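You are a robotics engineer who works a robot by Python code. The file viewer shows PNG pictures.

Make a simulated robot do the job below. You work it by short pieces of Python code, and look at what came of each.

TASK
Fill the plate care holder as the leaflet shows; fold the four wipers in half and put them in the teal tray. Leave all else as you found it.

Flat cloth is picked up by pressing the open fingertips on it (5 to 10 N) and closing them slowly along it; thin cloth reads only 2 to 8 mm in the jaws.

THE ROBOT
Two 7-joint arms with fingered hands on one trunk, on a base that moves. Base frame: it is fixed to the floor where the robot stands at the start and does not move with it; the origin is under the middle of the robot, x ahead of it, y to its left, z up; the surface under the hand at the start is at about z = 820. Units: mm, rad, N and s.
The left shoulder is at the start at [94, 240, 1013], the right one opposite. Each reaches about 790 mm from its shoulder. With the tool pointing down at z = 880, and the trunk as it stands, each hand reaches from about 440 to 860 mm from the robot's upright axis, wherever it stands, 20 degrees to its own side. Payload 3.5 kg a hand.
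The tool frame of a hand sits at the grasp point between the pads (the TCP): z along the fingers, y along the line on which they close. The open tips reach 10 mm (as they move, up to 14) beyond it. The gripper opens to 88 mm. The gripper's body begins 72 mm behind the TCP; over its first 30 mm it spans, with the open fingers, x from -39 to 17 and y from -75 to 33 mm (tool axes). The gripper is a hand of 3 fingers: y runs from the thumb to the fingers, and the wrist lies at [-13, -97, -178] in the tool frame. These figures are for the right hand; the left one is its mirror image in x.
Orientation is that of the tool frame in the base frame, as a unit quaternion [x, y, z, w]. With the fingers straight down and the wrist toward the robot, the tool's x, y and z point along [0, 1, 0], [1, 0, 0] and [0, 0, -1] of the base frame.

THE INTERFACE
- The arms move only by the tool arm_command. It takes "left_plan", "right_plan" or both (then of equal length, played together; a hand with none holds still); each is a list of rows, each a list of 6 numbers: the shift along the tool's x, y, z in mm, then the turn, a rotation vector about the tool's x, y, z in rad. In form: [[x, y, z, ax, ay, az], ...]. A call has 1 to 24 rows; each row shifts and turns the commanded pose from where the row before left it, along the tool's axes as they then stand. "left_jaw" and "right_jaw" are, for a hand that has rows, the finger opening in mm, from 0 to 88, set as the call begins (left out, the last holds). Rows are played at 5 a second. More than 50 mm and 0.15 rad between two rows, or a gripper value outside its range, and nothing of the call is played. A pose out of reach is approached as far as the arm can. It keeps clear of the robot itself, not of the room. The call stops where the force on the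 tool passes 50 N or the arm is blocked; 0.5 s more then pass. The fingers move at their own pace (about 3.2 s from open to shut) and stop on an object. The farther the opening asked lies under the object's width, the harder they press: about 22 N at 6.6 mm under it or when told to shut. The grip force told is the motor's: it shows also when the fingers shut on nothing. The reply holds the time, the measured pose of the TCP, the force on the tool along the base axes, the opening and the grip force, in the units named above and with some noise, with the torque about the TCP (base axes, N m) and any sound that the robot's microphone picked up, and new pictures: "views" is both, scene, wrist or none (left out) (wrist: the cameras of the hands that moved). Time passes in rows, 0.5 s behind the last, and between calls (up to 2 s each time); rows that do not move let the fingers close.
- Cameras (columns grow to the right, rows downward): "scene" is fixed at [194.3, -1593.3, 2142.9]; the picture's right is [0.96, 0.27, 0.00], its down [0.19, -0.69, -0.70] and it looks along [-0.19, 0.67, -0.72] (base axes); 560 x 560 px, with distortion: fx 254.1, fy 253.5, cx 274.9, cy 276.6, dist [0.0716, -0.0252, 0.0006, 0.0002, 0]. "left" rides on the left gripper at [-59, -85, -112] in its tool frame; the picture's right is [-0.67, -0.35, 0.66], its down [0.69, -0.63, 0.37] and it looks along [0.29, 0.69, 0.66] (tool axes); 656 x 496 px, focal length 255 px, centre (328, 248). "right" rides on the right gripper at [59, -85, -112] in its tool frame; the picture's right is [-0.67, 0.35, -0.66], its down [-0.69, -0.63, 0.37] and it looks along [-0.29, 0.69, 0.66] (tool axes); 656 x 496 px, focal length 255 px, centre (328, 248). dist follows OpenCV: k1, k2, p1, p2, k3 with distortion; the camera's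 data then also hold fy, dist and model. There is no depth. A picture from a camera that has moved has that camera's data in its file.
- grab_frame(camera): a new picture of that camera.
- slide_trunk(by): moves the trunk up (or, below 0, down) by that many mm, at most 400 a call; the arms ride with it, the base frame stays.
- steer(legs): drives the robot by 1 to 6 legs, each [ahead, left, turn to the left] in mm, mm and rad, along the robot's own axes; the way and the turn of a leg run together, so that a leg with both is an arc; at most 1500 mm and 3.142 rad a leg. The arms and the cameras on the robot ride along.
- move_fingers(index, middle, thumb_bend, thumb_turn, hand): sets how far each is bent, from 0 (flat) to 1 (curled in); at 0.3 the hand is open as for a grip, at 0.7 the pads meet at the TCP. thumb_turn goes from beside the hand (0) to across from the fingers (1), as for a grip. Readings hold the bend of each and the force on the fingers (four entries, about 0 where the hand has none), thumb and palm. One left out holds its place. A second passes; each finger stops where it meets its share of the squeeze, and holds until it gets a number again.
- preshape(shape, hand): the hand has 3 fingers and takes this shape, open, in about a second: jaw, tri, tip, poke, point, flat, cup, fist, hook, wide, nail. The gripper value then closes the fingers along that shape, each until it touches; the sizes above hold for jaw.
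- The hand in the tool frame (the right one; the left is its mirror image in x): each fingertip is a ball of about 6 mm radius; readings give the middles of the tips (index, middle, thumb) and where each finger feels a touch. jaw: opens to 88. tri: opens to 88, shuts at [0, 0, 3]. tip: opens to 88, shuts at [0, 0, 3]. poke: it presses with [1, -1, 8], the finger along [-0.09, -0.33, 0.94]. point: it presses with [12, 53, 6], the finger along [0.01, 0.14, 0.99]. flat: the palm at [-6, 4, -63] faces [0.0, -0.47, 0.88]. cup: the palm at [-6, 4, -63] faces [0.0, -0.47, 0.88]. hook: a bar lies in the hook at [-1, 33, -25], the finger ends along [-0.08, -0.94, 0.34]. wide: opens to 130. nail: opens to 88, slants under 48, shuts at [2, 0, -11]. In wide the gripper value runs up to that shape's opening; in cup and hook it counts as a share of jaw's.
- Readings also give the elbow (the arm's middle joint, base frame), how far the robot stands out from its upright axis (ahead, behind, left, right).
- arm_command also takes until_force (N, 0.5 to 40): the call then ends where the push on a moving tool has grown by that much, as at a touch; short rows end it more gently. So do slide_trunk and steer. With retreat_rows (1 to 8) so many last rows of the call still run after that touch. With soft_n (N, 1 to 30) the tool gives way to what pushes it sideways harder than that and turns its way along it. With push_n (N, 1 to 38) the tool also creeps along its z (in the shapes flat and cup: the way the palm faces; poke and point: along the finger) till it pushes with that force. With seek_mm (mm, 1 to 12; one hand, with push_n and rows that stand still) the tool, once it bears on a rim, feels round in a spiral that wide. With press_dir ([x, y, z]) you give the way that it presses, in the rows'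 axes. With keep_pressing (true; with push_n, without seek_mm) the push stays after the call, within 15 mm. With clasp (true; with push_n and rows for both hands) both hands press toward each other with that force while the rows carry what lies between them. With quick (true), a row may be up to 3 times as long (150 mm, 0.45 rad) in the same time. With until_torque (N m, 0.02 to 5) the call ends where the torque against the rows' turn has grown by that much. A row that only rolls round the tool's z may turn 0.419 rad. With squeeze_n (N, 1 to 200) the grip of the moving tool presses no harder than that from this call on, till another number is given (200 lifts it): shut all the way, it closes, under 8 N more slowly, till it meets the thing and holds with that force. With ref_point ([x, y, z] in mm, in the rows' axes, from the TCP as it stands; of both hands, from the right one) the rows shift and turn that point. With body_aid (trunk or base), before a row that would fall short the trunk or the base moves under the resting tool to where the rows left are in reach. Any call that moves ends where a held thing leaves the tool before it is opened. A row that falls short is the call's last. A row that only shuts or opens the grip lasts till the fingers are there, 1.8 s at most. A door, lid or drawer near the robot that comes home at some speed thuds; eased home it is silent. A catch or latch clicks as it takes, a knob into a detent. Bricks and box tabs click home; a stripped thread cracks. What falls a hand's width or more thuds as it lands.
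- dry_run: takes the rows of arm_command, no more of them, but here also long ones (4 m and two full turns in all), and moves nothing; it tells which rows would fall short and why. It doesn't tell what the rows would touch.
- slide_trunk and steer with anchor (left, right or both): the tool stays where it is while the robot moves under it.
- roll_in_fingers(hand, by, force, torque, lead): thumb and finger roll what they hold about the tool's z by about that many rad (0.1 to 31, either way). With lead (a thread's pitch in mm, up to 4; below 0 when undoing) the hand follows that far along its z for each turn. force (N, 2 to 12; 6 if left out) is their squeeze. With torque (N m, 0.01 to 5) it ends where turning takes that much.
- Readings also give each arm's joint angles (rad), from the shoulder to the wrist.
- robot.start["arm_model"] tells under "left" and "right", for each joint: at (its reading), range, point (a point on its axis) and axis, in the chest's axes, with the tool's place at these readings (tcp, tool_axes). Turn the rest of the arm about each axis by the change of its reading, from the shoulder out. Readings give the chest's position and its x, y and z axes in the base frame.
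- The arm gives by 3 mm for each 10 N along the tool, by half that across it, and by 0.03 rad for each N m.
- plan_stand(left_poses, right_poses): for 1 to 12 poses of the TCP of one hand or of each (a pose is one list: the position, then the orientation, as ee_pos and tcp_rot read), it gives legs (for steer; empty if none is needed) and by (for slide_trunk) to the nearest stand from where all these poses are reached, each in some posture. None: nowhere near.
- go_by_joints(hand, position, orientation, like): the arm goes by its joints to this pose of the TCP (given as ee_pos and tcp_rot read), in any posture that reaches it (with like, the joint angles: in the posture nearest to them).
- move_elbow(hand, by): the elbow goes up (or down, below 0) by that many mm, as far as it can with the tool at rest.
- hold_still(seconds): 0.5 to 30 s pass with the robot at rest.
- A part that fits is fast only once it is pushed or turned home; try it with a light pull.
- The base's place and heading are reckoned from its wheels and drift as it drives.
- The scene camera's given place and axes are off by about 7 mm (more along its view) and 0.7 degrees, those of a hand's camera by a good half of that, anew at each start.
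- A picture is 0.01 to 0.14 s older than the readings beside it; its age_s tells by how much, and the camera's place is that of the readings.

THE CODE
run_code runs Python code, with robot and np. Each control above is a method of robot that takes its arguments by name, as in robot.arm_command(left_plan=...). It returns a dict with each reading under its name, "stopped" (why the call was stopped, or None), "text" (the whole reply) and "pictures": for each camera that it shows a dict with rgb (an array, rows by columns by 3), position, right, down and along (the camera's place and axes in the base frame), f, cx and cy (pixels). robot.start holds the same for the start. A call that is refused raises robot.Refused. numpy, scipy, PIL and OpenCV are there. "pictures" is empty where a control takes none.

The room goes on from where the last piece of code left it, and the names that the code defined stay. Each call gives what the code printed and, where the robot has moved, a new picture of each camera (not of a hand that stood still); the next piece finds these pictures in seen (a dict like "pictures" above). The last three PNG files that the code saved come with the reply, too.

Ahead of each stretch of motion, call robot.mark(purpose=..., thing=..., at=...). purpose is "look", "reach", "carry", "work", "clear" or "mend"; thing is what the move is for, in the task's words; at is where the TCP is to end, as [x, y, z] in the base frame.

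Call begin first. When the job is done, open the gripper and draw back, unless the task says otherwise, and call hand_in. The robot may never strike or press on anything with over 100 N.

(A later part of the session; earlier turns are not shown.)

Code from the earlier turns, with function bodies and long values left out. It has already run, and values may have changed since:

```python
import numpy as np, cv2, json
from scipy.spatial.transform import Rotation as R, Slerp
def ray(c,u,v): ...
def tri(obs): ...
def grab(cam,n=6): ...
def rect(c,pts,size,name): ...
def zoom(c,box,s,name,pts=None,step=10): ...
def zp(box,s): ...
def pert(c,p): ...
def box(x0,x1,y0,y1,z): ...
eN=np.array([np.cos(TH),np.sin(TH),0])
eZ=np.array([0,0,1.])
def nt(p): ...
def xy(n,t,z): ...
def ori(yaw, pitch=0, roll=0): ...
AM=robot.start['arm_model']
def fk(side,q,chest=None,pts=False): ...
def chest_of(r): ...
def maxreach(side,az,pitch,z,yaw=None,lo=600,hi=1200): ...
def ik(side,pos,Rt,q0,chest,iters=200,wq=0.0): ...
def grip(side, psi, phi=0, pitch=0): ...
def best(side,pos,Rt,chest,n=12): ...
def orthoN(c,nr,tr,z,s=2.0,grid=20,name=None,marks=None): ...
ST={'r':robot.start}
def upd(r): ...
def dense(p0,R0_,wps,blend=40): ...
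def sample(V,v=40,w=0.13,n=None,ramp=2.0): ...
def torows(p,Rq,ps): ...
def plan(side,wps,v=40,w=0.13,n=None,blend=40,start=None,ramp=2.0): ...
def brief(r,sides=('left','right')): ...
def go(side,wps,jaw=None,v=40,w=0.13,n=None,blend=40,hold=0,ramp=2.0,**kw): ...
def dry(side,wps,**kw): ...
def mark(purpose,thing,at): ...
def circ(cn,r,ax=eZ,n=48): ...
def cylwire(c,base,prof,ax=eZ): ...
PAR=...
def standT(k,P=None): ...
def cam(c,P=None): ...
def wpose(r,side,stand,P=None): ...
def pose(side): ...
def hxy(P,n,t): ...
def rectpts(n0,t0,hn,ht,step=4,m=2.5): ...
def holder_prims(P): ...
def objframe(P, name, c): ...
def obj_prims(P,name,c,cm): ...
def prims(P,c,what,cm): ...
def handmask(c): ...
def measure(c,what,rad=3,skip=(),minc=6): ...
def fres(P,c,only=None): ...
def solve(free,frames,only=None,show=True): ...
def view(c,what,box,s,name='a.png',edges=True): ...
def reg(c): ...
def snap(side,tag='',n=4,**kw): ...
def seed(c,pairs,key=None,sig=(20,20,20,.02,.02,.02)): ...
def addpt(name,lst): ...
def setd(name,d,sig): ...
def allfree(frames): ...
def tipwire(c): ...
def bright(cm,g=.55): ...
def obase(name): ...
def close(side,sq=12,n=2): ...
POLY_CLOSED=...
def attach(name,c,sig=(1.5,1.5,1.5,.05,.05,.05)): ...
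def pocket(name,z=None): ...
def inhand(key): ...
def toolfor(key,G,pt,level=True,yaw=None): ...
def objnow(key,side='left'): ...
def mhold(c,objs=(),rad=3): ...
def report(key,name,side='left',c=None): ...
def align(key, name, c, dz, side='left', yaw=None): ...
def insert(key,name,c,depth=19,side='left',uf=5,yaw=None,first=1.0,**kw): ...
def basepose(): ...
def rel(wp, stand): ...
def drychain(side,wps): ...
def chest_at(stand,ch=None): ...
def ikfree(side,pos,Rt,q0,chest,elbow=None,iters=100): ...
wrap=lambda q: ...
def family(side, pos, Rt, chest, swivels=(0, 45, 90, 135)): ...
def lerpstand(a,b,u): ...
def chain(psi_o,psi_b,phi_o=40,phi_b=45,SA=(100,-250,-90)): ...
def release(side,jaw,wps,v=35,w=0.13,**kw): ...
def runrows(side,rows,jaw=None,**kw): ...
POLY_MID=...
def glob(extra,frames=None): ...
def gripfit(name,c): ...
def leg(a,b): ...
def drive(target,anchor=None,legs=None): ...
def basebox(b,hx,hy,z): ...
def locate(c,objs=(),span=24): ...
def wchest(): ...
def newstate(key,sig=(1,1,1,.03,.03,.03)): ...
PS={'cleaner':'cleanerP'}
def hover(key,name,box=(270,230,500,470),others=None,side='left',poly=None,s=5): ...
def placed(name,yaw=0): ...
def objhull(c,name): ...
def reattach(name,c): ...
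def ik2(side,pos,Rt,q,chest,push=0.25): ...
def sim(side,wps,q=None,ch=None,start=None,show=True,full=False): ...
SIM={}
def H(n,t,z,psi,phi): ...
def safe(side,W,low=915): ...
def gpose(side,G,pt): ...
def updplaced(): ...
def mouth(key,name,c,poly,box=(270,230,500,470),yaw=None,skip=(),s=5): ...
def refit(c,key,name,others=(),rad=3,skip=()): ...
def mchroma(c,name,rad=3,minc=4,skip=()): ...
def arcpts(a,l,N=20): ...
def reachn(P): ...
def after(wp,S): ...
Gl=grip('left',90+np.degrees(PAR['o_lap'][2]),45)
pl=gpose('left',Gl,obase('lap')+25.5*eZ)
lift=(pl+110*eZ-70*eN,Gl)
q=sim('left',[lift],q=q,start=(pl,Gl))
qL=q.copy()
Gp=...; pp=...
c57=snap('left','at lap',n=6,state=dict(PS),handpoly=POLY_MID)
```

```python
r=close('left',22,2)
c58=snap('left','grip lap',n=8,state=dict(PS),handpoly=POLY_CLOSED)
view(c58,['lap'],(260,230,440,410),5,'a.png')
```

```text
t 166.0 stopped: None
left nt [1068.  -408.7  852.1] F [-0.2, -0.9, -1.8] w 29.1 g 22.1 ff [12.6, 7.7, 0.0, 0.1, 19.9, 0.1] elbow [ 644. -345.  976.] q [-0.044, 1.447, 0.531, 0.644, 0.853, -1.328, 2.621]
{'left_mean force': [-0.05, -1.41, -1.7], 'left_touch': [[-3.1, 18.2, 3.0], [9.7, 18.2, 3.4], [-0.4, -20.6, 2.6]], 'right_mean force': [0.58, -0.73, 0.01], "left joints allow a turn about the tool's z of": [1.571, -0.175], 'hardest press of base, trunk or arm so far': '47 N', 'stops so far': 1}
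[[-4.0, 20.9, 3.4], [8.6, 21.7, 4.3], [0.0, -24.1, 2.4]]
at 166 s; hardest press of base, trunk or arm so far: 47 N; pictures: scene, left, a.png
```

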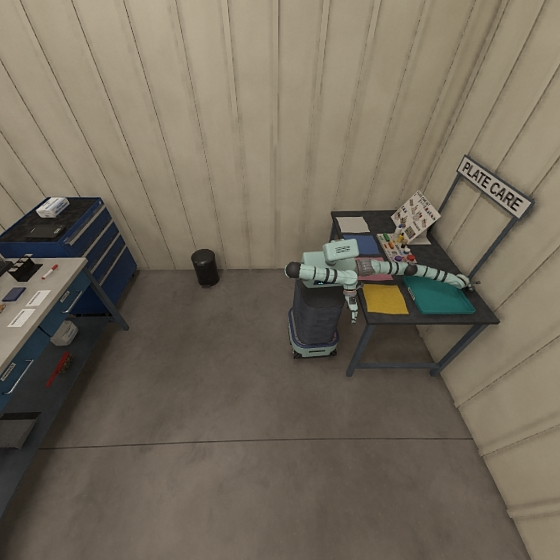

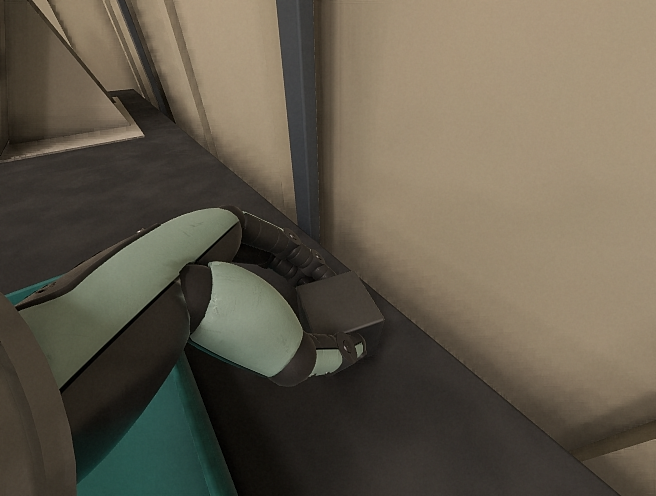

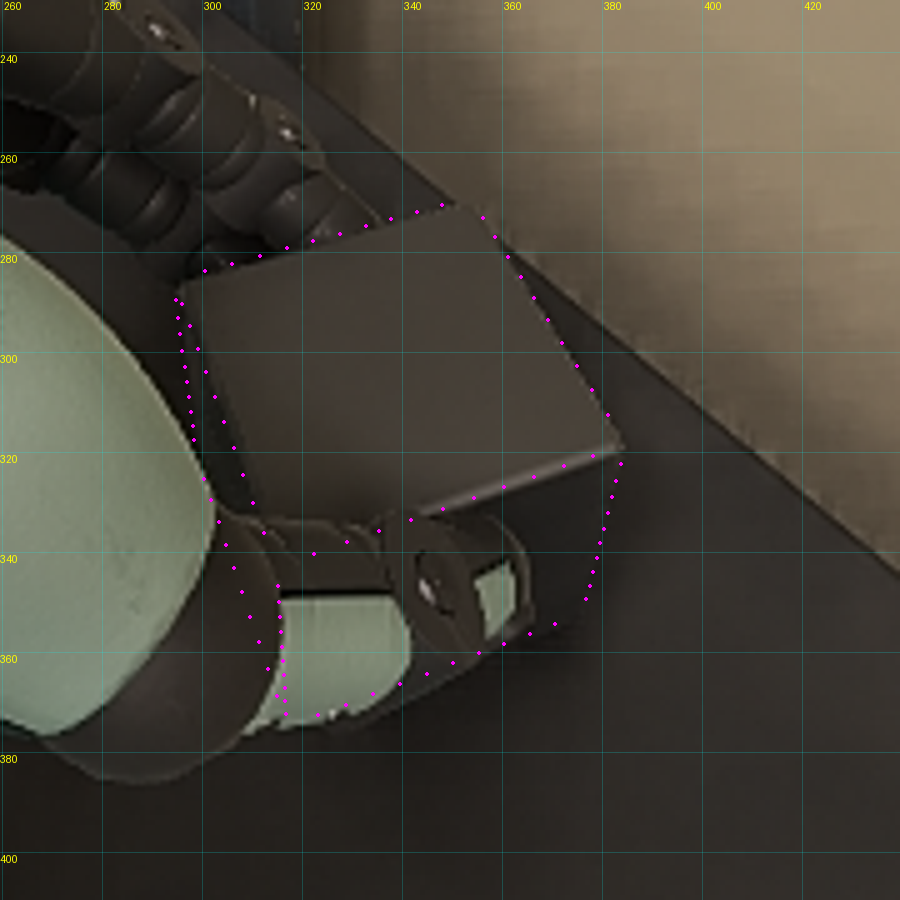

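```python
kl=attach('lap',c58)
S=(56,-178,0)
m2=(xy(590,150,985),grip('left',0,45)); mid=rel(m2,S)
p,G=pose('left')
W=[(p+70*eZ-10*eN,G,30),(xy(850,-650,985),grip('left',-7,45),120),mid]
safe('left',W); print(nt(mid[0]),len(plan('left',W,40,.125)))
Gp=grip('left',0,45); pp=gpose('left',Gp,pocket('lap',-15+25.5))
sim('left',[(pp+50*eZ,Gp),(pp,Gp)],q=SIM['q'],ch=chest_at(S),start=m2)
b=basepose()
for M in [(25,-225,-45),(20,-225,-40),(15,-220,-35)]:
    L=[leg(b,M),leg(M,S)]; print(M,reachn(arcpts(b,L[0])).max(),reachn(arcpts(M,L[1])).max(),np.round(L,2))
```

```text
elbow lowest 973 err 0.3 q [ 0.16  1.77  0.34  1.81  2.51 -0.95  0.71] | every row is in reach
[ 459.319 -784.876  985.   ] 26
sim [709. -29. 908.] err 0.0 q [ 1.26  1.15 -0.71  1.69  1.67 -0.95  1.28] elbow [385. 278. 972.] lowest 972
sim [709. -29. 858.] err 0.0 q [ 1.17  1.11 -0.72  1.68  1.59 -0.85  1.23] elbow [379. 276. 947.] lowest 947
(25, -225, -45) 297.55958751732635 303.905533842124 [[-75.42 -47.17   0.72]
 [ 10.93  56.73   0.79]]
(20, -225, -40) 299.69751919992586 299.8377964555787 [[-80.16 -48.67   0.81]
 [ 18.12  57.64   0.7 ]]
(15, -220, -35) 302.19017148222696 295.4930153887576 [[-89.77 -47.38   0.9 ]
 [ 26.89  53.21   0.61]]
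at 166 s; hardest press of base, trunk or arm so far: 47 N; pictures: scene
```

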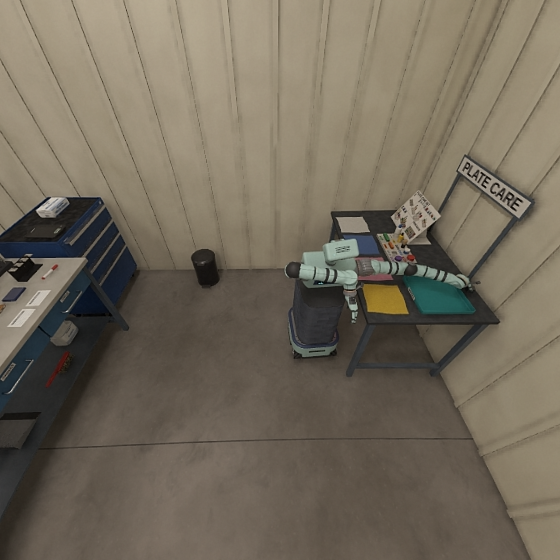

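```python
mark('carry','lap',pp)
r=go('left',W,v=45,w=.14)
c59=snap('left','carry lap',n=8,state={**PS,'lap':kl},handpoly=POLY_CLOSED); view(c59,['lap'],(260,230,440,410),5,'a.png')
```

```text
t 171.8 stopped: None
left nt [ 462.9 -781.7  984.4] F [1.1, -0.1, -4.7] w 28.1 g 22.0 ff [13.1, 7.9, 0.1, 0.0, 21.0, 0.1] elbow [ 636. -388. 1070.] q [0.098, 1.791, 0.382, 1.813, 2.522, -0.913, 0.679]
{'left_touch': [[-5.3, 18.8, 2.4], [9.3, 17.5, 4.1], [0.0, -19.6, 2.7]], "left joints allow a turn about the tool's z of": [1.222, -1.571], 'hardest press of base, trunk or arm so far': '47 N', 'stops so far': 1}
at 172 s; hardest press of base, trunk or arm so far: 47 N; pictures: scene, left, a.png
```

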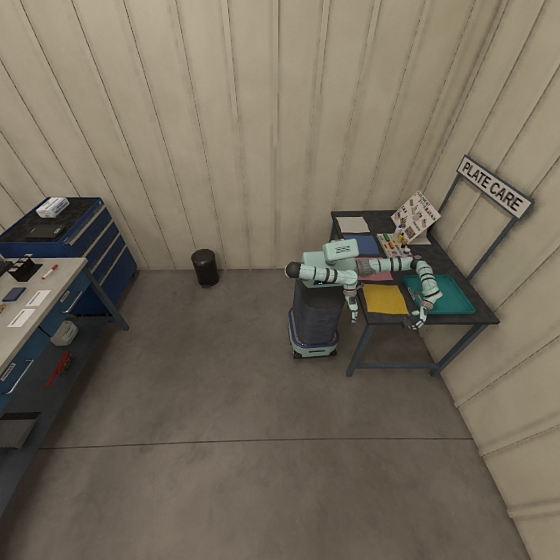

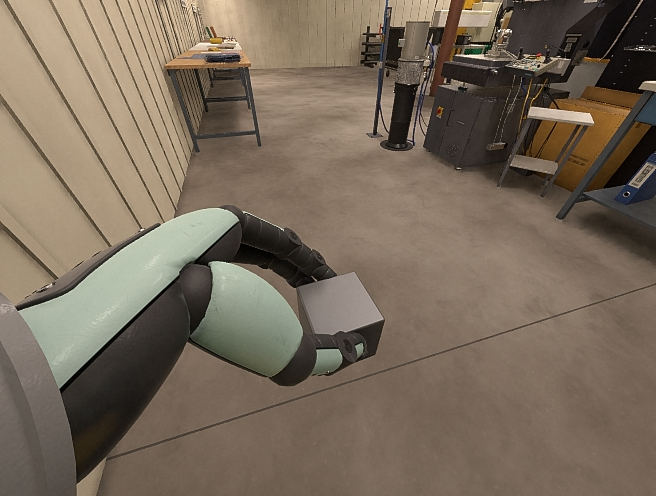

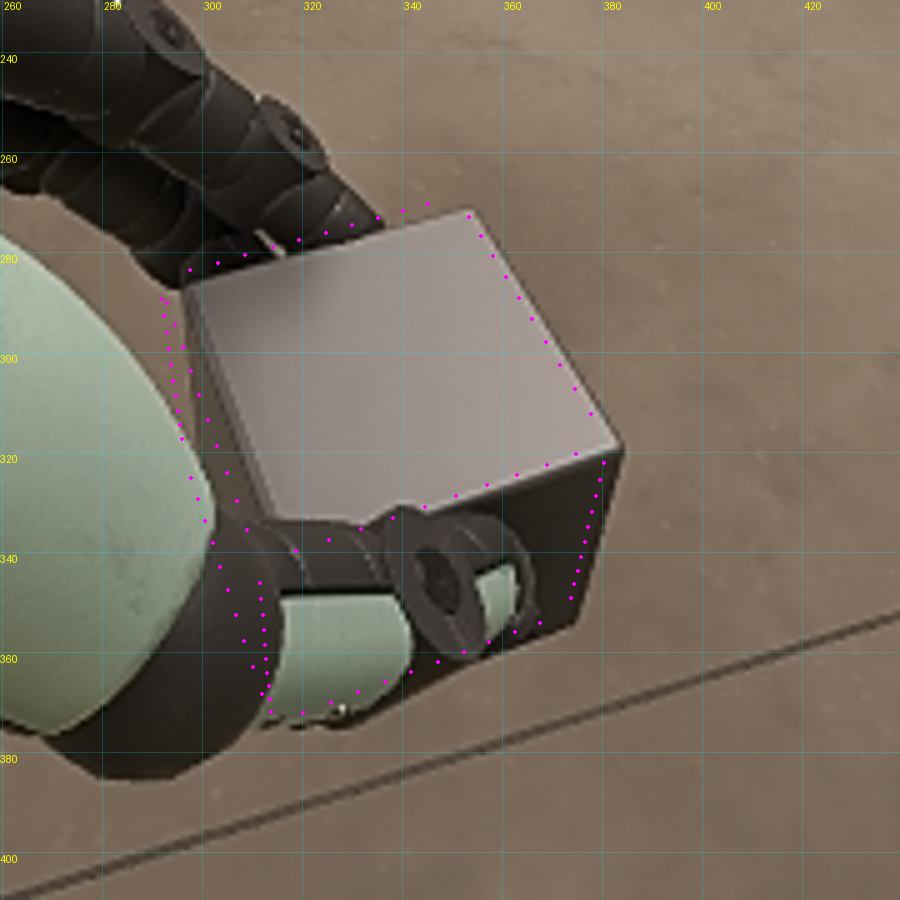

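```python
print(AM['left']['range']); print(AM['right']['range'])
print(nt(grip('left',0,0,20).apply(eZ)))
for sn in (20,0,-30,-60):
    S=(sn,-178,0); ch=chest_at(S); print('=====',S)
    st=after(pose('left'),S)
    q=sim('left',[(pp+50*eZ,Gp),(pp,Gp)],ch=ch,start=st,show=False); print('lap',round(SIM['low']),round(SIM['err'],1),q.round(2))
    G0=grip('left',0,0)
    q=sim('left',[(pp+60*eZ,Gp),(xy(485,-83,900),G0),(xy(485,-83,834),G0),(xy(485,-83,990),G0)],q=q,ch=ch,start=(pp,Gp))
    S2=(56,-448,0); ch2=chest_at(S2)
    sim('left',[(xy(870,-353,990),grip('left',0,0,25)),(xy(765,-353,840),grip('left',0,0,15))],q=q,ch=ch2,start=(xy(485+56-sn,-353,990),G0))
    G0=grip('right',0,0)
    q=sim('right',[(xy(485,-273,900),G0),(xy(485,-273,834),G0),(xy(485,-273,990),G0)],ch=ch,start=after(pose('right'),S))
    sim('right',[(xy(870,-543,990),grip('right',0,0,25)),(xy(765,-543,840),grip('right',0,0,15))],q=q,ch=ch2,start=(xy(485+56-sn,-543,990),G0))
```

```text
[[-1.15192, 2.96706], [-0.40143, 2.56563], [-2.56563, 2.56563], [0.03491, 2.51327], [-2.86234, 2.86234], [-2.86234, 2.86234], [-3.00197, 3.00197]]
[[-1.15192, 2.96706], [-0.40143, 2.56563], [-2.56563, 2.56563], [0.03491, 2.51327], [-2.86234, 2.86234], [-2.86234, 2.86234], [-3.00197, 3.00197]]
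[ 0.342 -0.    -0.94 ]
===== (20, -178, 0)
lap 1101 91.5 [-1.13  2.55  1.23  1.31  2.8  -0.31  0.23]
sim [709. -29. 918.] err 57.8 q [-1.11  2.55  1.29  1.31  2.61 -0.45  0.52] elbow [ 334.  244. 1107.] lowest 1100
sim [485. -83. 900.] err 45.8 q [-0.79  2.55  1.4   2.23  1.71 -1.48  2.16] elbow [ 317.  228. 1165.] lowest 1123
sim [485. -83. 834.] err 71.9 q [-1.07  2.55  1.46  2.26  1.47 -1.55  2.28] elbow [ 333.  240. 1117.] lowest 1117
sim [485. -83. 990.] err 26.3 q [-0.72  2.55  1.6   2.1   2.02 -1.67  2.02] elbow [ 307.  224. 1182.] lowest 1124
sim [ 870. -353.  990.] err 335.8 q [-1.04  2.55  1.53  1.28  1.19 -1.07  1.58] elbow [ 367.  -32. 1125.] lowest 1125
sim [ 765. -353.  840.] err 225.4 q [-1.13  2.55  1.4   1.55  1.11 -1.11  1.87] elbow [ 371.  -26. 1105.] lowest 1105
sim [ 485. -273.  900.] err 0.0 q [ 2.41  1.12 -1.83  2.38 -2.33  1.45 -1.71] elbow [ 358. -550. 1194.] lowest 1194
sim [ 485. -273.  834.] err 0.0 q [ 2.27  1.03 -1.92  2.39 -2.56  1.44 -1.54] elbow [ 388. -535. 1161.] lowest 1161
sim [ 485. -273.  990.] err 0.0 q [ 2.61  1.2  -1.76  2.27 -2.04  1.51 -1.97] elbow [ 319. -561. 1229.] lowest 1172
sim [ 870. -543.  990.] err 0.0 q [ 2.17  0.71 -1.77  1.02 -2.26  0.88 -2.2 ] elbow [ 466. -719. 1128.] lowest 1128
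sim [ 765. -543.  840.] err 0.0 q [ 2.06  0.84 -1.87  1.56 -2.58  1.03 -1.78] elbow [ 462. -767. 1103.] lowest 1103
===== (0, -178, 0)
lap 1101 125.4 [-1.13  2.55  1.26  1.22  2.84 -0.37  0.2 ]
sim [709. -29. 918.] err 92.4 q [-1.13  2.55  1.33  1.2   2.67 -0.51  0.47] elbow [ 315.  245. 1103.] lowest 1101
sim [485. -83. 900.] err 51.6 q [-0.85  2.55  1.44  2.16  1.69 -1.48  2.1 ] elbow [ 301.  230. 1156.] lowest 1113
sim [485. -83. 834.] err 77.2 q [-1.09  2.55  1.47  2.19  1.46 -1.52  2.21] elbow [ 313.  241. 1115.] lowest 1115
sim [485. -83. 990.] err 34.7 q [-0.74  2.55  1.59  2.04  1.99 -1.65  1.96] elbow [ 290.  224. 1178.] lowest 1121
sim [ 870. -353.  990.] err 335.6 q [-1.04  2.55  1.53  1.28  1.19 -1.07  1.58] elbow [ 367.  -32. 1125.] lowest 1125
sim [ 765. -353.  840.] err 225.4 q [-1.13  2.55  1.4   1.55  1.11 -1.11  1.87] elbow [ 371.  -26. 1105.] lowest 1105
sim [ 485. -273.  900.] err 0.0 q [ 2.39  1.12 -1.84  2.31 -2.32  1.42 -1.75] elbow [ 341. -550. 1190.] lowest 1190
sim [ 485. -273.  834.] err 0.0 q [ 2.25  1.03 -1.91  2.33 -2.54  1.4  -1.59] elbow [ 369. -537. 1157.] lowest 1157
sim [ 485. -273.  990.] err 0.0 q [ 2.58  1.19 -1.77  2.21 -2.05  1.49 -2.01] elbow [ 306. -559. 1224.] lowest 1167
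sim [ 870. -543.  990.] err 0.0 q [ 2.16  0.71 -1.76  1.02 -2.27  0.88 -2.21] elbow [ 466. -720. 1127.] lowest 1127
sim [ 765. -543.  840.] err 0.0 q [ 2.06  0.84 -1.87  1.56 -2.59  1.04 -1.79] elbow [ 462. -768. 1102.] lowest 1102
===== (-30, -178, 0)
lap 1102 179.0 [-1.13  2.55  1.32  1.08  2.84 -0.45  0.2 ]
sim [709. -29. 918.] err 148.0 q [-1.13  2.55  1.33  1.04  2.8  -0.58  0.38] elbow [ 285.  245. 1103.] lowest 1102
sim [485. -83. 900.] err 64.4 q [-0.9   2.55  1.45  2.05  1.68 -1.45  2.  ] elbow [ 274.  232. 1149.] lowest 1104
sim [485. -83. 834.] err 88.8 q [-1.11  2.55  1.48  2.08  1.45 -1.46  2.1 ] elbow [ 284.  242. 1111.] lowest 1111
sim [485. -83. 990.] err 50.2 q [-0.78  2.55  1.58  1.93  1.96 -1.61  1.87] elbow [ 263.  226. 1172.] lowest 1117
sim [ 870. -353.  990.] err 334.9 q [-1.04  2.55  1.53  1.28  1.19 -1.07  1.58] elbow [ 367.  -32. 1125.] lowest 1125
sim [ 765. -353.  840.] err 225.4 q [-1.13  2.55  1.4   1.55  1.11 -1.11  1.87] elbow [ 371.  -26. 1105.] lowest 1105
sim [ 485. -273.  900.] err 0.0 q [ 2.36  1.1  -1.84  2.2  -2.3   1.37 -1.82] elbow [ 317. -548. 1183.] lowest 1183
sim [ 485. -273.  834.] err 0.0 q [ 2.22  1.03 -1.9   2.22 -2.5   1.34 -1.66] elbow [ 342. -537. 1151.] lowest 1151
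sim [ 485. -273.  990.] err 0.0 q [ 2.53  1.16 -1.77  2.1  -2.05  1.46 -2.07] elbow [ 286. -553. 1218.] lowest 1160
sim [ 870. -543.  990.] err 0.0 q [ 2.16  0.71 -1.75  1.02 -2.28  0.89 -2.21] elbow [ 466. -720. 1126.] lowest 1126
sim [ 765. -543.  840.] err 0.0 q [ 2.05  0.84 -1.86  1.56 -2.59  1.04 -1.79] elbow [ 462. -768. 1101.] lowest 1101
===== (-60, -178, 0)
lap 1103 239.9 [-1.13  2.55  1.36  0.97  2.84 -0.52  0.2 ]
sim [709. -29. 918.] err 206.8 q [-1.13  2.55  1.36  0.9   2.84 -0.65  0.34] elbow [ 255.  244. 1104.] lowest 1104
sim [485. -83. 900.] err 81.3 q [-0.93  2.55  1.46  1.94  1.66 -1.42  1.91] elbow [ 246.  233. 1142.] lowest 1104
sim [485. -83. 834.] err 104.5 q [-1.13  2.55  1.49  1.97  1.45 -1.41  2.  ] elbow [ 254.  243. 1108.] lowest 1108
sim [485. -83. 990.] err 69.5 q [-0.81  2.55  1.57  1.83  1.93 -1.57  1.78] elbow [ 236.  227. 1167.] lowest 1113
sim [ 870. -353.  990.] err 334.7 q [-1.04  2.55  1.53  1.28  1.19 -1.07  1.58] elbow [ 367.  -32. 1125.] lowest 1125
sim [ 765. -353.  840.] err 225.4 q [-1.13  2.55  1.4   1.55  1.11 -1.11  1.87] elbow [ 371.  -26. 1105.] lowest 1105
sim [ 485. -273.  900.] err 0.0 q [ 2.33  1.08 -1.84  2.09 -2.27  1.33 -1.89] elbow [ 294. -543. 1177.] lowest 1177
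sim [ 485. -273.  834.] err 0.0 q [ 2.2   1.01 -1.89  2.1  -2.45  1.28 -1.73] elbow [ 316. -535. 1144.] lowest 1144
sim [ 485. -273.  990.] err 0.0 q [ 2.5   1.12 -1.78  1.99 -2.05  1.42 -2.13] elbow [ 266. -546. 1213.] lowest 1154
sim [ 870. -543.  990.] err 0.0 q [ 2.16  0.71 -1.75  1.02 -2.28  0.89 -2.21] elbow [ 466. -720. 1126.] lowest 1126
sim [ 765. -543.  840.] err 0.0 q [ 2.05  0.84 -1.86  1.56 -2.59  1.04 -1.79] elbow [ 462. -769. 1101.] lowest 1101
at 172 s; hardest press of base, trunk or arm so far: 47 N; pictures: none, as the robot has not moved
```

```python
OFF={'left':np.array([-2.2,-3.6,-2.6]),'right':np.array([-2.0,-3.6,-2.6])}
def selfmotion(side,pos,Rt,q,ch,steps=60,ds=.06):
    rng=np.array(AM[side]['range']); tgt=pos+Rt.apply(OFF[side]); q,e=ik2(side,tgt,Rt,q,ch,0)
    for _ in range(5): q,e=ik2(side,tgt,Rt,q,ch,0)
    out=[]
    for sg in (1,-1):
        qq=q.copy(); last=None; tr=[]
        for i in range(steps):
            p,Ro,P,A=fk(side,qq,ch,True); J=np.vstack([np.cross(A,p-P).T,200*A.T]); nv=np.linalg.svd(J)[2][-1]
            nv=nv*(sg*np.sign(nv[np.argmax(abs(nv))]) if last is None else np.sign(nv@last)); last=nv
            qq,e=ik2(side,tgt,Rt,qq+ds*nv,ch,0)
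            if e>1: break
            tr.append(qq.copy())
        out=tr[::-1]+[q] if sg==1 else out+tr
    return np.array(out)
S=(0,-178,0); ch=chest_at(S); st=after(pose('left'),S); qn=np.array(ST['r']['left_joint angles'])
print('now',nt(st[0]))
for q_ in selfmotion('left',st[0],st[1],qn,ch)[::6]: print(q_.round(2),nt(fk('left',q_,ch,True)[2][3]).round())
print('over pocket')
Qs=selfmotion('left',pp+60*eZ,Gp,np.array([1.26,1.15,-.71,1.5,1.67,-.95,1.28]),ch)
for q_ in Qs[::6]: print(q_.round(2),nt(fk('left',q_,ch,True)[2][3]).round())
```

```text
now [534.811 150.058 984.58 ]
[ 1.01  0.62  0.7   1.87  2.42 -2.84  1.88] [328. 207. 848.]
[ 1.01  0.62  0.7   1.87  2.42 -2.84  1.88] [328. 207. 848.]
[ 0.99  0.63  0.69  1.87  2.37 -2.76  1.82] [323. 213. 848.]
[ 0.92  0.72  0.63  1.86  2.24 -2.5   1.64] [306. 236. 851.]
[ 0.84  0.84  0.55  1.86  2.17 -2.23  1.49] [281. 267. 861.]
[ 0.74  0.99  0.47  1.85  2.14 -1.96  1.36] [253. 299. 881.]
[ 0.65  1.16  0.39  1.85  2.15 -1.69  1.23] [224. 327. 912.]
[ 0.55  1.33  0.32  1.84  2.19 -1.44  1.11] [197. 348. 952.]
[ 0.44  1.51  0.26  1.83  2.28 -1.21  0.96] [176. 359. 998.]
[ 0.31  1.68  0.24  1.82  2.41 -1.01  0.8 ] [ 162.  360. 1045.]
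[ 0.11  1.81  0.33  1.81  2.55 -0.88  0.64] [ 155.  354. 1080.]
[-0.15  1.87  0.53  1.79  2.62 -0.83  0.56] [ 153.  349. 1096.]
[-0.41  1.89  0.77  1.78  2.65 -0.81  0.52] [ 153.  347. 1103.]
[-0.67  1.9   1.02  1.77  2.66 -0.8   0.5 ] [ 152.  346. 1107.]
[-0.93  1.9   1.27  1.76  2.66 -0.79  0.48] [ 152.  345. 1109.]
[-1.13  1.9   1.46  1.76  2.66 -0.79  0.48] [ 152.  344. 1111.]
[-1.13  1.9   1.46  1.76  2.66 -0.79  0.48] [ 152.  344. 1111.]
[-1.13  1.9   1.46  1.76  2.66 -0.79  0.48] [ 152.  344. 1111.]
[-1.13  1.9   1.46  1.76  2.66 -0.79  0.48] [ 152.  344. 1111.]
[-1.13  1.9   1.46  1.76  2.66 -0.79  0.48] [ 152.  344. 1111.]
[-1.13  1.9   1.46  1.76  2.66 -0.79  0.48] [ 152.  344. 1111.]
over pocket
[ 1.85 -0.19  1.55  1.41  0.33 -2.08  0.35] [394. -77. 981.]
[ 1.71 -0.17  1.33  1.41  0.53 -2.14  0.51] [393. -63. 951.]
[ 1.58 -0.13  1.11  1.41  0.72 -2.16  0.67] [392. -43. 921.]
[ 1.46 -0.05  0.88  1.4   0.9  -2.15  0.82] [390. -15. 895.]
[ 1.35  0.07  0.65  1.39  1.07 -2.08  0.94] [387.  23. 874.]
[ 1.27  0.22  0.42  1.39  1.22 -1.96  1.04] [383.  67. 863.]
[ 1.22  0.39  0.2   1.39  1.35 -1.79  1.1 ] [379. 114. 865.]
[ 1.2   0.56 -0.02  1.38  1.47 -1.6   1.13] [374. 158. 880.]
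[ 1.22  0.73 -0.24  1.39  1.57 -1.4   1.14] [370. 195. 905.]
[ 1.28  0.88 -0.47  1.39  1.67 -1.2   1.13] [366. 222. 937.]
[ 1.38  1.   -0.71  1.4   1.77 -1.01  1.1 ] [363. 240. 972.]
[ 1.5   1.09 -0.97  1.4   1.88 -0.85  1.05] [ 361.  248. 1007.]
[ 1.65  1.15 -1.22  1.41  2.   -0.7   0.98] [ 360.  250. 1039.]
[ 1.79  1.18 -1.46  1.41  2.14 -0.57  0.88] [ 359.  246. 1068.]
[ 1.93  1.18 -1.68  1.41  2.32 -0.47  0.73] [ 359.  239. 1092.]
[ 2.04  1.16 -1.86  1.41  2.54 -0.4   0.56] [ 360.  230. 1112.]
[ 2.13  1.13 -2.01  1.41  2.78 -0.36  0.36] [ 361.  220. 1128.]
[ 2.15  1.13 -2.04  1.41  2.84 -0.35  0.31] [ 361.  218. 1131.]
[ 2.15  1.13 -2.04  1.41  2.84 -0.35  0.31] [ 361.  218. 1131.]
[ 2.15  1.13 -2.04  1.41  2.84 -0.35  0.31] [ 361.  218. 1131.]
[ 2.15  1.13 -2.04  1.41  2.84 -0.35  0.31] [ 361.  218. 1131.]
at 172 s; hardest press of base, trunk or arm so far: 47 N; pictures: none, as the robot has not moved
```

```python
for sn in (0,30):
  S=(sn,-178,0); ch=chest_at(S); st=after(pose('left'),S); print('==',S,nt(st[0]).round())
  for via in [(st[0]+xy(0,-60,-50)),(st[0]+xy(-20,-90,-50)),(st[0]+xy(0,-130,-40)),(st[0]+xy(40,-60,-65)),(st[0]+xy(-30,-170,-30))]:
    W=[(via,Gp,60),(pp+45*eZ,Gp),(pp,Gp)]
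    out=[]
    for dq in (0,1):
        q0=qn if dq==0 else np.array([-.02,1.83,.45,1.8,2.58,-.86,.6])
        q=sim('left',W,q=q0,ch=ch,start=st,show=False); out.append((round(SIM['low']),round(SIM['err'],1),q.round(2).tolist()))
    p,G=pose('left'); d=robot.dry_run(left_plan=torows(p,G,[rel(w,S) for w in W]))['text'].split('\n')[0]
    print(nt(via).round(),out,d[:100])
```

```text
== (0, -178, 0) [535. 150. 985.]
[535.  90. 935.] [(1087, np.float64(125.4), [-1.13, 2.55, 1.26, 1.22, 2.84, -0.37, 0.2]), (1096, np.float64(125.4), [-1.13, 2.55, 1.26, 1.22, 2.84, -0.37, 0.2])] every row is in reach
[515.  60. 935.] [(1082, np.float64(125.4), [-1.13, 2.55, 1.26, 1.22, 2.84, -0.37, 0.2]), (1092, np.float64(125.4), [-1.13, 2.55, 1.26, 1.22, 2.84, -0.37, 0.2])] every row is in reach
[535.  20. 945.] [(1091, np.float64(125.4), [-1.13, 2.55, 1.26, 1.22, 2.84, -0.37, 0.2]), (1099, np.float64(125.4), [-1.13, 2.55, 1.26, 1.22, 2.84, -0.37, 0.2])] every row is in reach
[575.  90. 920.] [(1101, np.float64(125.4), [-1.13, 2.55, 1.26, 1.22, 2.84, -0.37, 0.2]), (1101, np.float64(125.4), [-1.13, 2.55, 1.26, 1.22, 2.84, -0.37, 0.2])] every row is in reach
[505. -20. 955.] [(1086, np.float64(125.4), [-1.13, 2.55, 1.26, 1.22, 2.84, -0.37, 0.2]), (1094, np.float64(125.4), [-1.13, 2.55, 1.26, 1.22, 2.84, -0.37, 0.2])] every row is in reach
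== (30, -178, 0) [565. 150. 985.]
[565.  90. 935.] [(1087, np.float64(74.8), [-1.13, 2.55, 1.23, 1.36, 2.75, -0.28, 0.27]), (1096, np.float64(74.8), [-1.13, 2.55, 1.23, 1.36, 2.75, -0.28, 0.27])] every row is in reach
[545.  60. 935.] [(1082, np.float64(74.9), [-1.13, 2.55, 1.23, 1.36, 2.75, -0.28, 0.27]), (1092, np.float64(74.9), [-1.13, 2.55, 1.23, 1.36, 2.75, -0.28, 0.27])] every row is in reach
[565.  20. 945.] [(1091, np.float64(74.9), [-1.13, 2.55, 1.23, 1.36, 2.75, -0.28, 0.27]), (1099, np.float64(74.9), [-1.13, 2.55, 1.23, 1.36, 2.75, -0.28, 0.27])] every row is in reach
[605.  90. 920.] [(1101, np.float64(74.9), [-1.13, 2.55, 1.23, 1.36, 2.75, -0.28, 0.27]), (1101, np.float64(74.9), [-1.13, 2.55, 1.23, 1.36, 2.75, -0.28, 0.27])] every row is in reach
[535. -20. 955.] [(1086, np.float64(74.9), [-1.13, 2.55, 1.23, 1.36, 2.75, -0.28, 0.27]), (1094, np.float64(74.9), [-1.13, 2.55, 1.23, 1.36, 2.75, -0.29, 0.27])] every row is in reach
at 172 s; hardest press of base, trunk or arm so far: 47 N; pictures: scene
```

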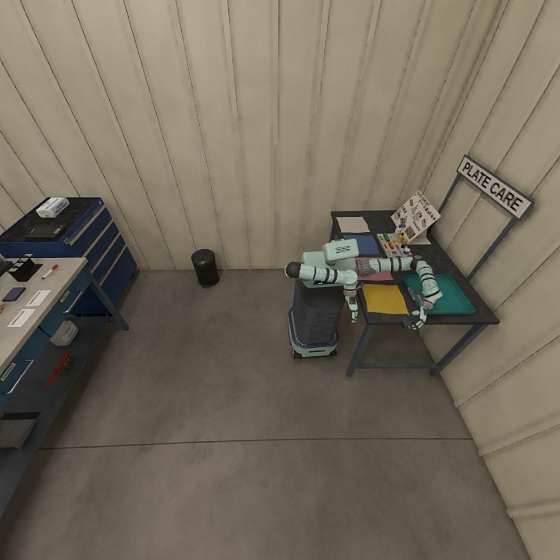

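```python
S=(0,-178,0); ch=chest_at(S)
Qs=selfmotion('left',pp+90*eZ-15*eN,Gp,np.array([1.26,1.15,-.71,1.5,1.67,-.95,1.28]),ch)
for j1 in (1.3,1.5,1.75):
    cand=[q_ for q_ in Qs if q_[1]>.8]; qt=min(cand,key=lambda q_:abs(q_[0]-j1)); print('target',qt.round(2))
    for u in np.linspace(0,1,7):
        q_=qn+(qt-qn)*u; p_,Ro,P,A=fk('left',q_,ch,True); print('  ',nt(p_).round(),'elbow',nt(P[3]).round(),'tilt',round(np.degrees((R.from_matrix(Ro)*Gp.inv()).magnitude())))
    G0=grip('left',0,0)
    q=sim('left',[(pp,Gp),(pp+60*eZ,Gp),(xy(485,-83,900),G0),(xy(485,-83,834),G0),(xy(485,-83,990),G0)],q=qt,ch=ch,start=(pp+90*eZ-15*eN,Gp))
    S2=(56,-448,0); ch2=chest_at(S2)
    sim('left',[(xy(870,-353,990),grip('left',0,0,25)),(xy(765,-353,840),grip('left',0,0,15))],q=q,ch=ch2,start=(xy(485+56-S[0],-353,990),G0))
```

```text
target [ 1.29  0.91 -0.43  1.47  1.69 -1.28  1.23]
   [529. 151. 996.] elbow [ 153.  355. 1076.] tilt 1
   [549. 178. 987.] elbow [ 161.  361. 1033.] tilt 6
   [574. 181. 969.] elbow [185. 357. 992.] tilt 9
   [606. 160. 951.] elbow [222. 341. 959.] tilt 10
   [640. 114. 940.] elbow [269. 314. 939.] tilt 9
   [670.  49. 939.] elbow [318. 276. 934.] tilt 6
   [690. -29. 951.] elbow [364. 229. 946.] tilt 0
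sim [709. -29. 858.] err 0.0 q [ 1.16  0.81 -0.43  1.38  1.58 -1.13  1.04] elbow [355. 215. 899.] lowest 899
sim [709. -29. 918.] err 0.0 q [ 1.27  0.86 -0.43  1.39  1.65 -1.23  1.14] elbow [366. 218. 931.] lowest 907
sim [485. -83. 900.] err 0.0 q [ 1.7   1.   -1.03  2.29  1.83 -2.15  2.33] elbow [ 386.  212. 1040.] lowest 935
sim [485. -83. 834.] err 0.0 q [ 1.51  0.95 -1.08  2.31  1.59 -2.12  2.31] elbow [383. 213. 987.] lowest 987
sim [485. -83. 990.] err 0.0 q [ 1.92  1.04 -0.96  2.18  2.11 -2.22  2.3 ] elbow [ 379.  207. 1102.] lowest 1000
sim [ 870. -353.  990.] err 0.0 q [ 1.77  0.57 -0.84  1.    0.92 -1.28  1.16] elbow [ 483. -178. 1026.] lowest 1015
sim [ 765. -353.  840.] err 0.0 q [ 1.43  0.69 -0.88  1.54  0.93 -1.56  1.52] elbow [ 455. -114.  936.] lowest 936
target [ 1.49  1.13 -0.87  1.48  1.85 -0.94  1.16]
   [529. 151. 996.] elbow [ 153.  355. 1076.] tilt 1
   [553. 171. 984.] elbow [ 164.  360. 1042.] tilt 6
   [582. 168. 968.] elbow [ 189.  356. 1012.] tilt 10
   [613. 142. 952.] elbow [226. 344. 991.] tilt 12
   [645.  96. 942.] elbow [269. 323. 983.] tilt 11
   [671.  36. 942.] elbow [314. 293. 989.] tilt 7
   [690. -29. 951.] elbow [ 355.  256. 1012.] tilt 0
sim [709. -29. 858.] err 0.0 q [ 1.35  1.02 -0.89  1.39  1.77 -0.79  1.  ] elbow [357. 245. 965.] lowest 965
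sim [709. -29. 918.] err 0.0 q [ 1.46  1.07 -0.88  1.4   1.84 -0.9   1.07] elbow [361. 246. 995.] lowest 973
sim [485. -83. 900.] err 0.0 q [ 1.94  1.08 -1.31  2.3   1.75 -1.86  2.27] elbow [ 375.  214. 1100.] lowest 1004
sim [485. -83. 834.] err 0.0 q [ 1.79  1.03 -1.38  2.31  1.52 -1.83  2.32] elbow [ 385.  212. 1056.] lowest 1056
sim [485. -83. 990.] err 0.0 q [ 2.14  1.13 -1.23  2.19  2.03 -1.93  2.17] elbow [ 356.  213. 1150.] lowest 1068
sim [ 870. -353.  990.] err 0.0 q [ 1.89  0.65 -1.15  1.    1.07 -1.17  1.27] elbow [ 480. -168. 1061.] lowest 1061
sim [ 765. -353.  840.] err 0.0 q [ 1.64  0.81 -1.22  1.55  1.03 -1.39  1.68] elbow [ 463. -103.  999.] lowest 999
target [ 1.75  1.22 -1.3   1.49  2.03 -0.7   1.04]
   [529. 151. 996.] elbow [ 153.  355. 1076.] tilt 1
   [556. 165. 982.] elbow [ 167.  359. 1046.] tilt 7
   [587. 155. 964.] elbow [ 195.  354. 1022.] tilt 12
   [619. 122. 949.] elbow [ 234.  342. 1009.] tilt 14
   [648.  73. 941.] elbow [ 277.  321. 1011.] tilt 12
   [672.  19. 941.] elbow [ 318.  292. 1030.] tilt 8
   [690. -29. 951.] elbow [ 349.  258. 1066.] tilt 0
sim [709. -29. 858.] err 0.0 q [ 1.58  1.12 -1.3   1.4   1.98 -0.54  0.88] elbow [ 362.  248. 1018.] lowest 1018
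sim [709. -29. 918.] err 0.0 q [ 1.69  1.16 -1.29  1.41  2.03 -0.66  0.95] elbow [ 359.  249. 1048.] lowest 1026
sim [485. -83. 900.] err 0.0 q [ 2.26  1.1  -1.68  2.3   1.67 -1.55  2.23] elbow [ 355.  200. 1166.] lowest 1062
sim [485. -83. 834.] err 0.0 q [ 2.12  1.03 -1.75  2.31  1.45 -1.53  2.35] elbow [ 378.  191. 1129.] lowest 1129
sim [485. -83. 990.] err 0.0 q [ 2.45  1.17 -1.61  2.19  1.97 -1.61  2.06] elbow [ 323.  206. 1206.] lowest 1140
sim [ 870. -353.  990.] err 0.0 q [ 2.07  0.69 -1.54  1.    1.25 -1.    1.37] elbow [ 472. -171. 1104.] lowest 1104
sim [ 765. -353.  840.] err 0.0 q [ 1.91  0.84 -1.64  1.55  1.1  -1.18  1.83] elbow [ 466. -114. 1067.] lowest 1067
at 172 s; hardest press of base, trunk or arm so far: 47 N; pictures: none, as the robot has not moved
```

```python
b=basepose(); S=(0,-178,0)
L=[leg(b,S)]; A=arcpts(b,L[0]); print(reachn(A).round(), L)
M=(45,-258,-66); L2=[leg(b,M),leg(M,S)]; print(reachn(arcpts(b,L2[0])).max(),reachn(arcpts(M,L2[1])).max())
```

```text
[287. 296. 305. 312. 318. 322. 325. 327. 328. 327. 325. 321. 317. 310. 303. 294. 285. 274. 262. 249. 235.] [[-149.96040725254903, 2.9763474149773486, 1.5060999767062924]]
286.69809727812583 297.8412151524474
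at 172 s; hardest press of base, trunk or arm so far: 47 N; pictures: none, as the robot has not moved
```

```python
best=None
for mn in range(0,60,5):
  for mt in range(-270,-220,10):
    for mh in range(-70,-35,5):
        M=(mn,mt,mh); L2=[leg(b,M),leg(M,S)]; m=max(reachn(arcpts(b,L2[0])).max(),reachn(arcpts(M,L2[1])).max())
        cost=sum(np.hypot(l[0],l[1]) for l in L2)
        if m<=291 and (best is None or cost<best[0]): best=(cost,M,L2,m)
print(best)
mark('carry','lap',after(pose('left'),S)[0])
r=drive(S,legs=best[2])
c60=snap('left','facing',n=8,state={**PS,'lap':kl},handpoly=POLY_CLOSED)
cR2=snap('right','facing',n=8)
view(c60,['holder','lap'],(0,0,656,496),2,'a.png')
```

```text
(np.float64(141.98433642148012), (40, -230, -70), [[-54.180207317847525, -47.59195610002953, 0.28436950031026165], [-66.6612312791185, 20.930501032747603, 1.2217304763960306]], np.float64(290.08709701332043))
legs [[-54.18 -47.59   0.28]
 [-66.66  20.93   1.22]]
t 176.3 stopped: None
left nt [529.8 152.9 984.4] F [-0.9, 1.5, -4.9] w 28.1 g 21.4 ff [13.0, 7.9, 0.0, 0.1, 21.0, 0.1] elbow [ 149.  353. 1073.] q [0.101, 1.799, 0.375, 1.81, 2.531, -0.915, 0.679]
right nt [ 485.8 -150.6 1029.1] F [0.0, -0.4, -0.5] w 87.7 g 0.1 ff [0.1, 0.0, 0.0, 0.0, 0.1, 0.0] elbow [ 335. -446. 1247.] q [2.639, 0.796, -1.644, 1.862, -1.958, 1.614, -2.014]
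{'left_touch': [[-5.0, 17.7, 3.6], [9.3, 17.9, 4.1], [0.1, -19.8, 2.6]], 'hardest press of base, trunk or arm so far': '47 N', 'stops so far': 1}
base [  -0.39  -179.029   -0.006] [590.0, 260.0, 600.0, 330.0] [115.8, -150.2, 1015.9] [-106.0, 349.0]
at 176 s; hardest press of base, trunk or arm so far: 47 N; pictures: scene, right, left, a.png
```

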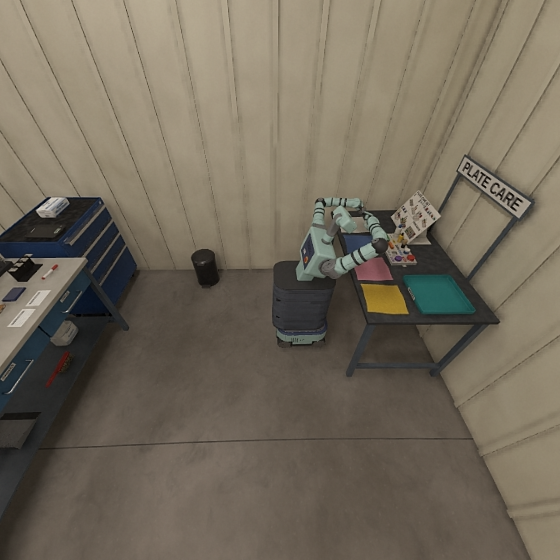

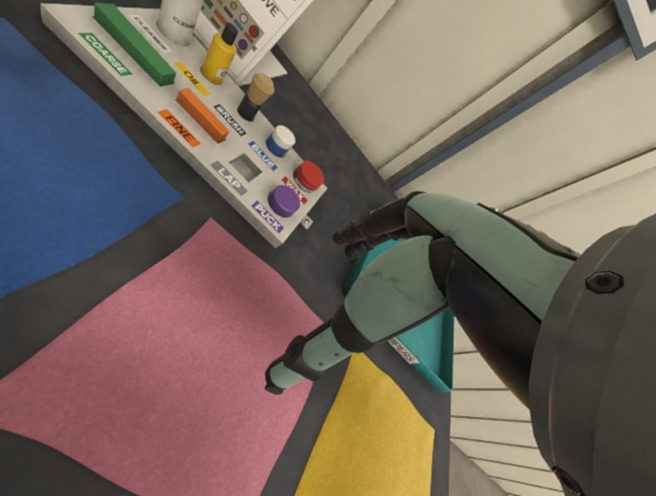

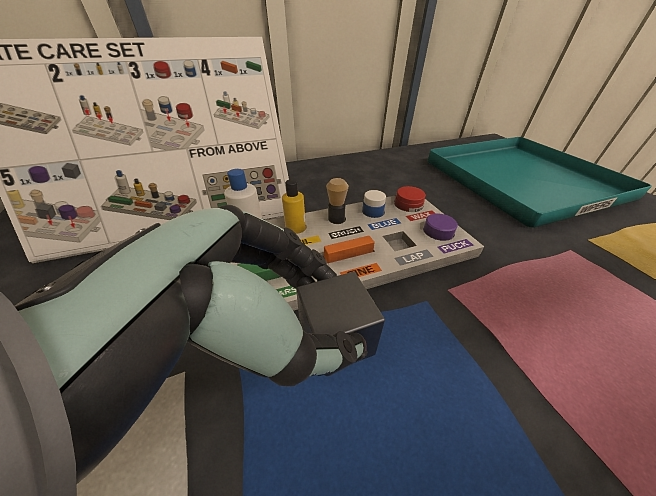

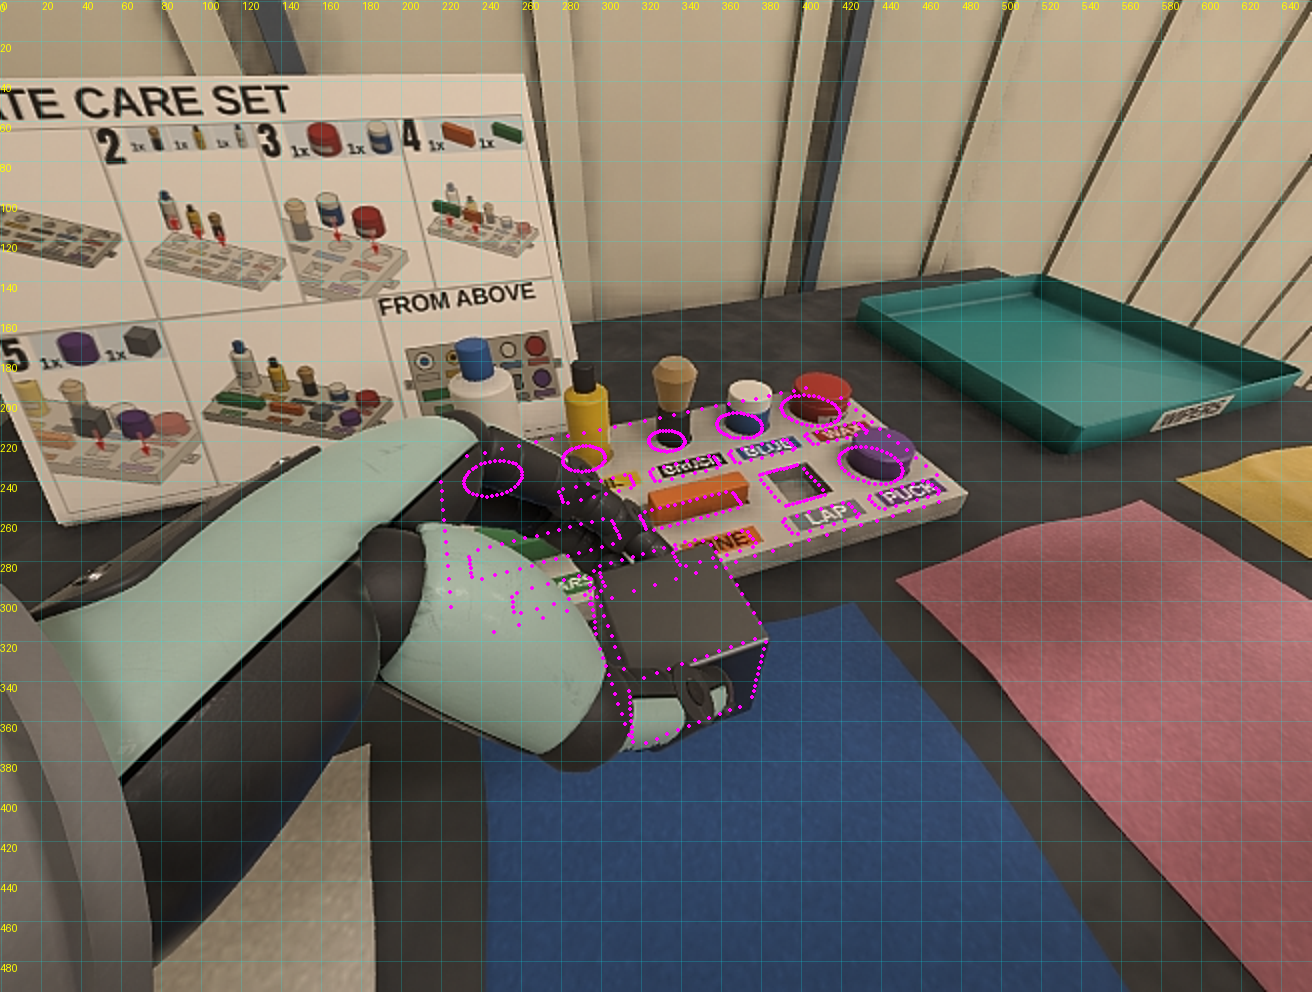

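```python
locate(c60,list(PS)+['lap'],span=15)
for c in (c59,):
    for it in range(3):
        n=measure(c,['lap'],rad=5 if it==0 else 2,minc=4); solve(['o_'+kl],[c],only=['lap'],show=it==2)
view(c59,['lap'],(260,230,440,410),5,'b.png')
view(c60,['holder','lap'],(280,160,500,380),5,'a.png')
```

```text
located 147 st6 [ 2.366  1.433  0.153  0.    -0.     0.   ] fr [-0.008  0.075  0.062 -0.    -0.     0.   ] med px 0.0741872370400959 base [   0.066 -178.848    0.537]
o_lap@1 [19.459 -2.321 24.187 -0.028  0.028 -0.003] +- [0.184 0.396 0.447 0.008 0.008 0.008]
px med [0.11]
at 176 s; hardest press of base, trunk or arm so far: 47 N; pictures: b.png, a.png
```

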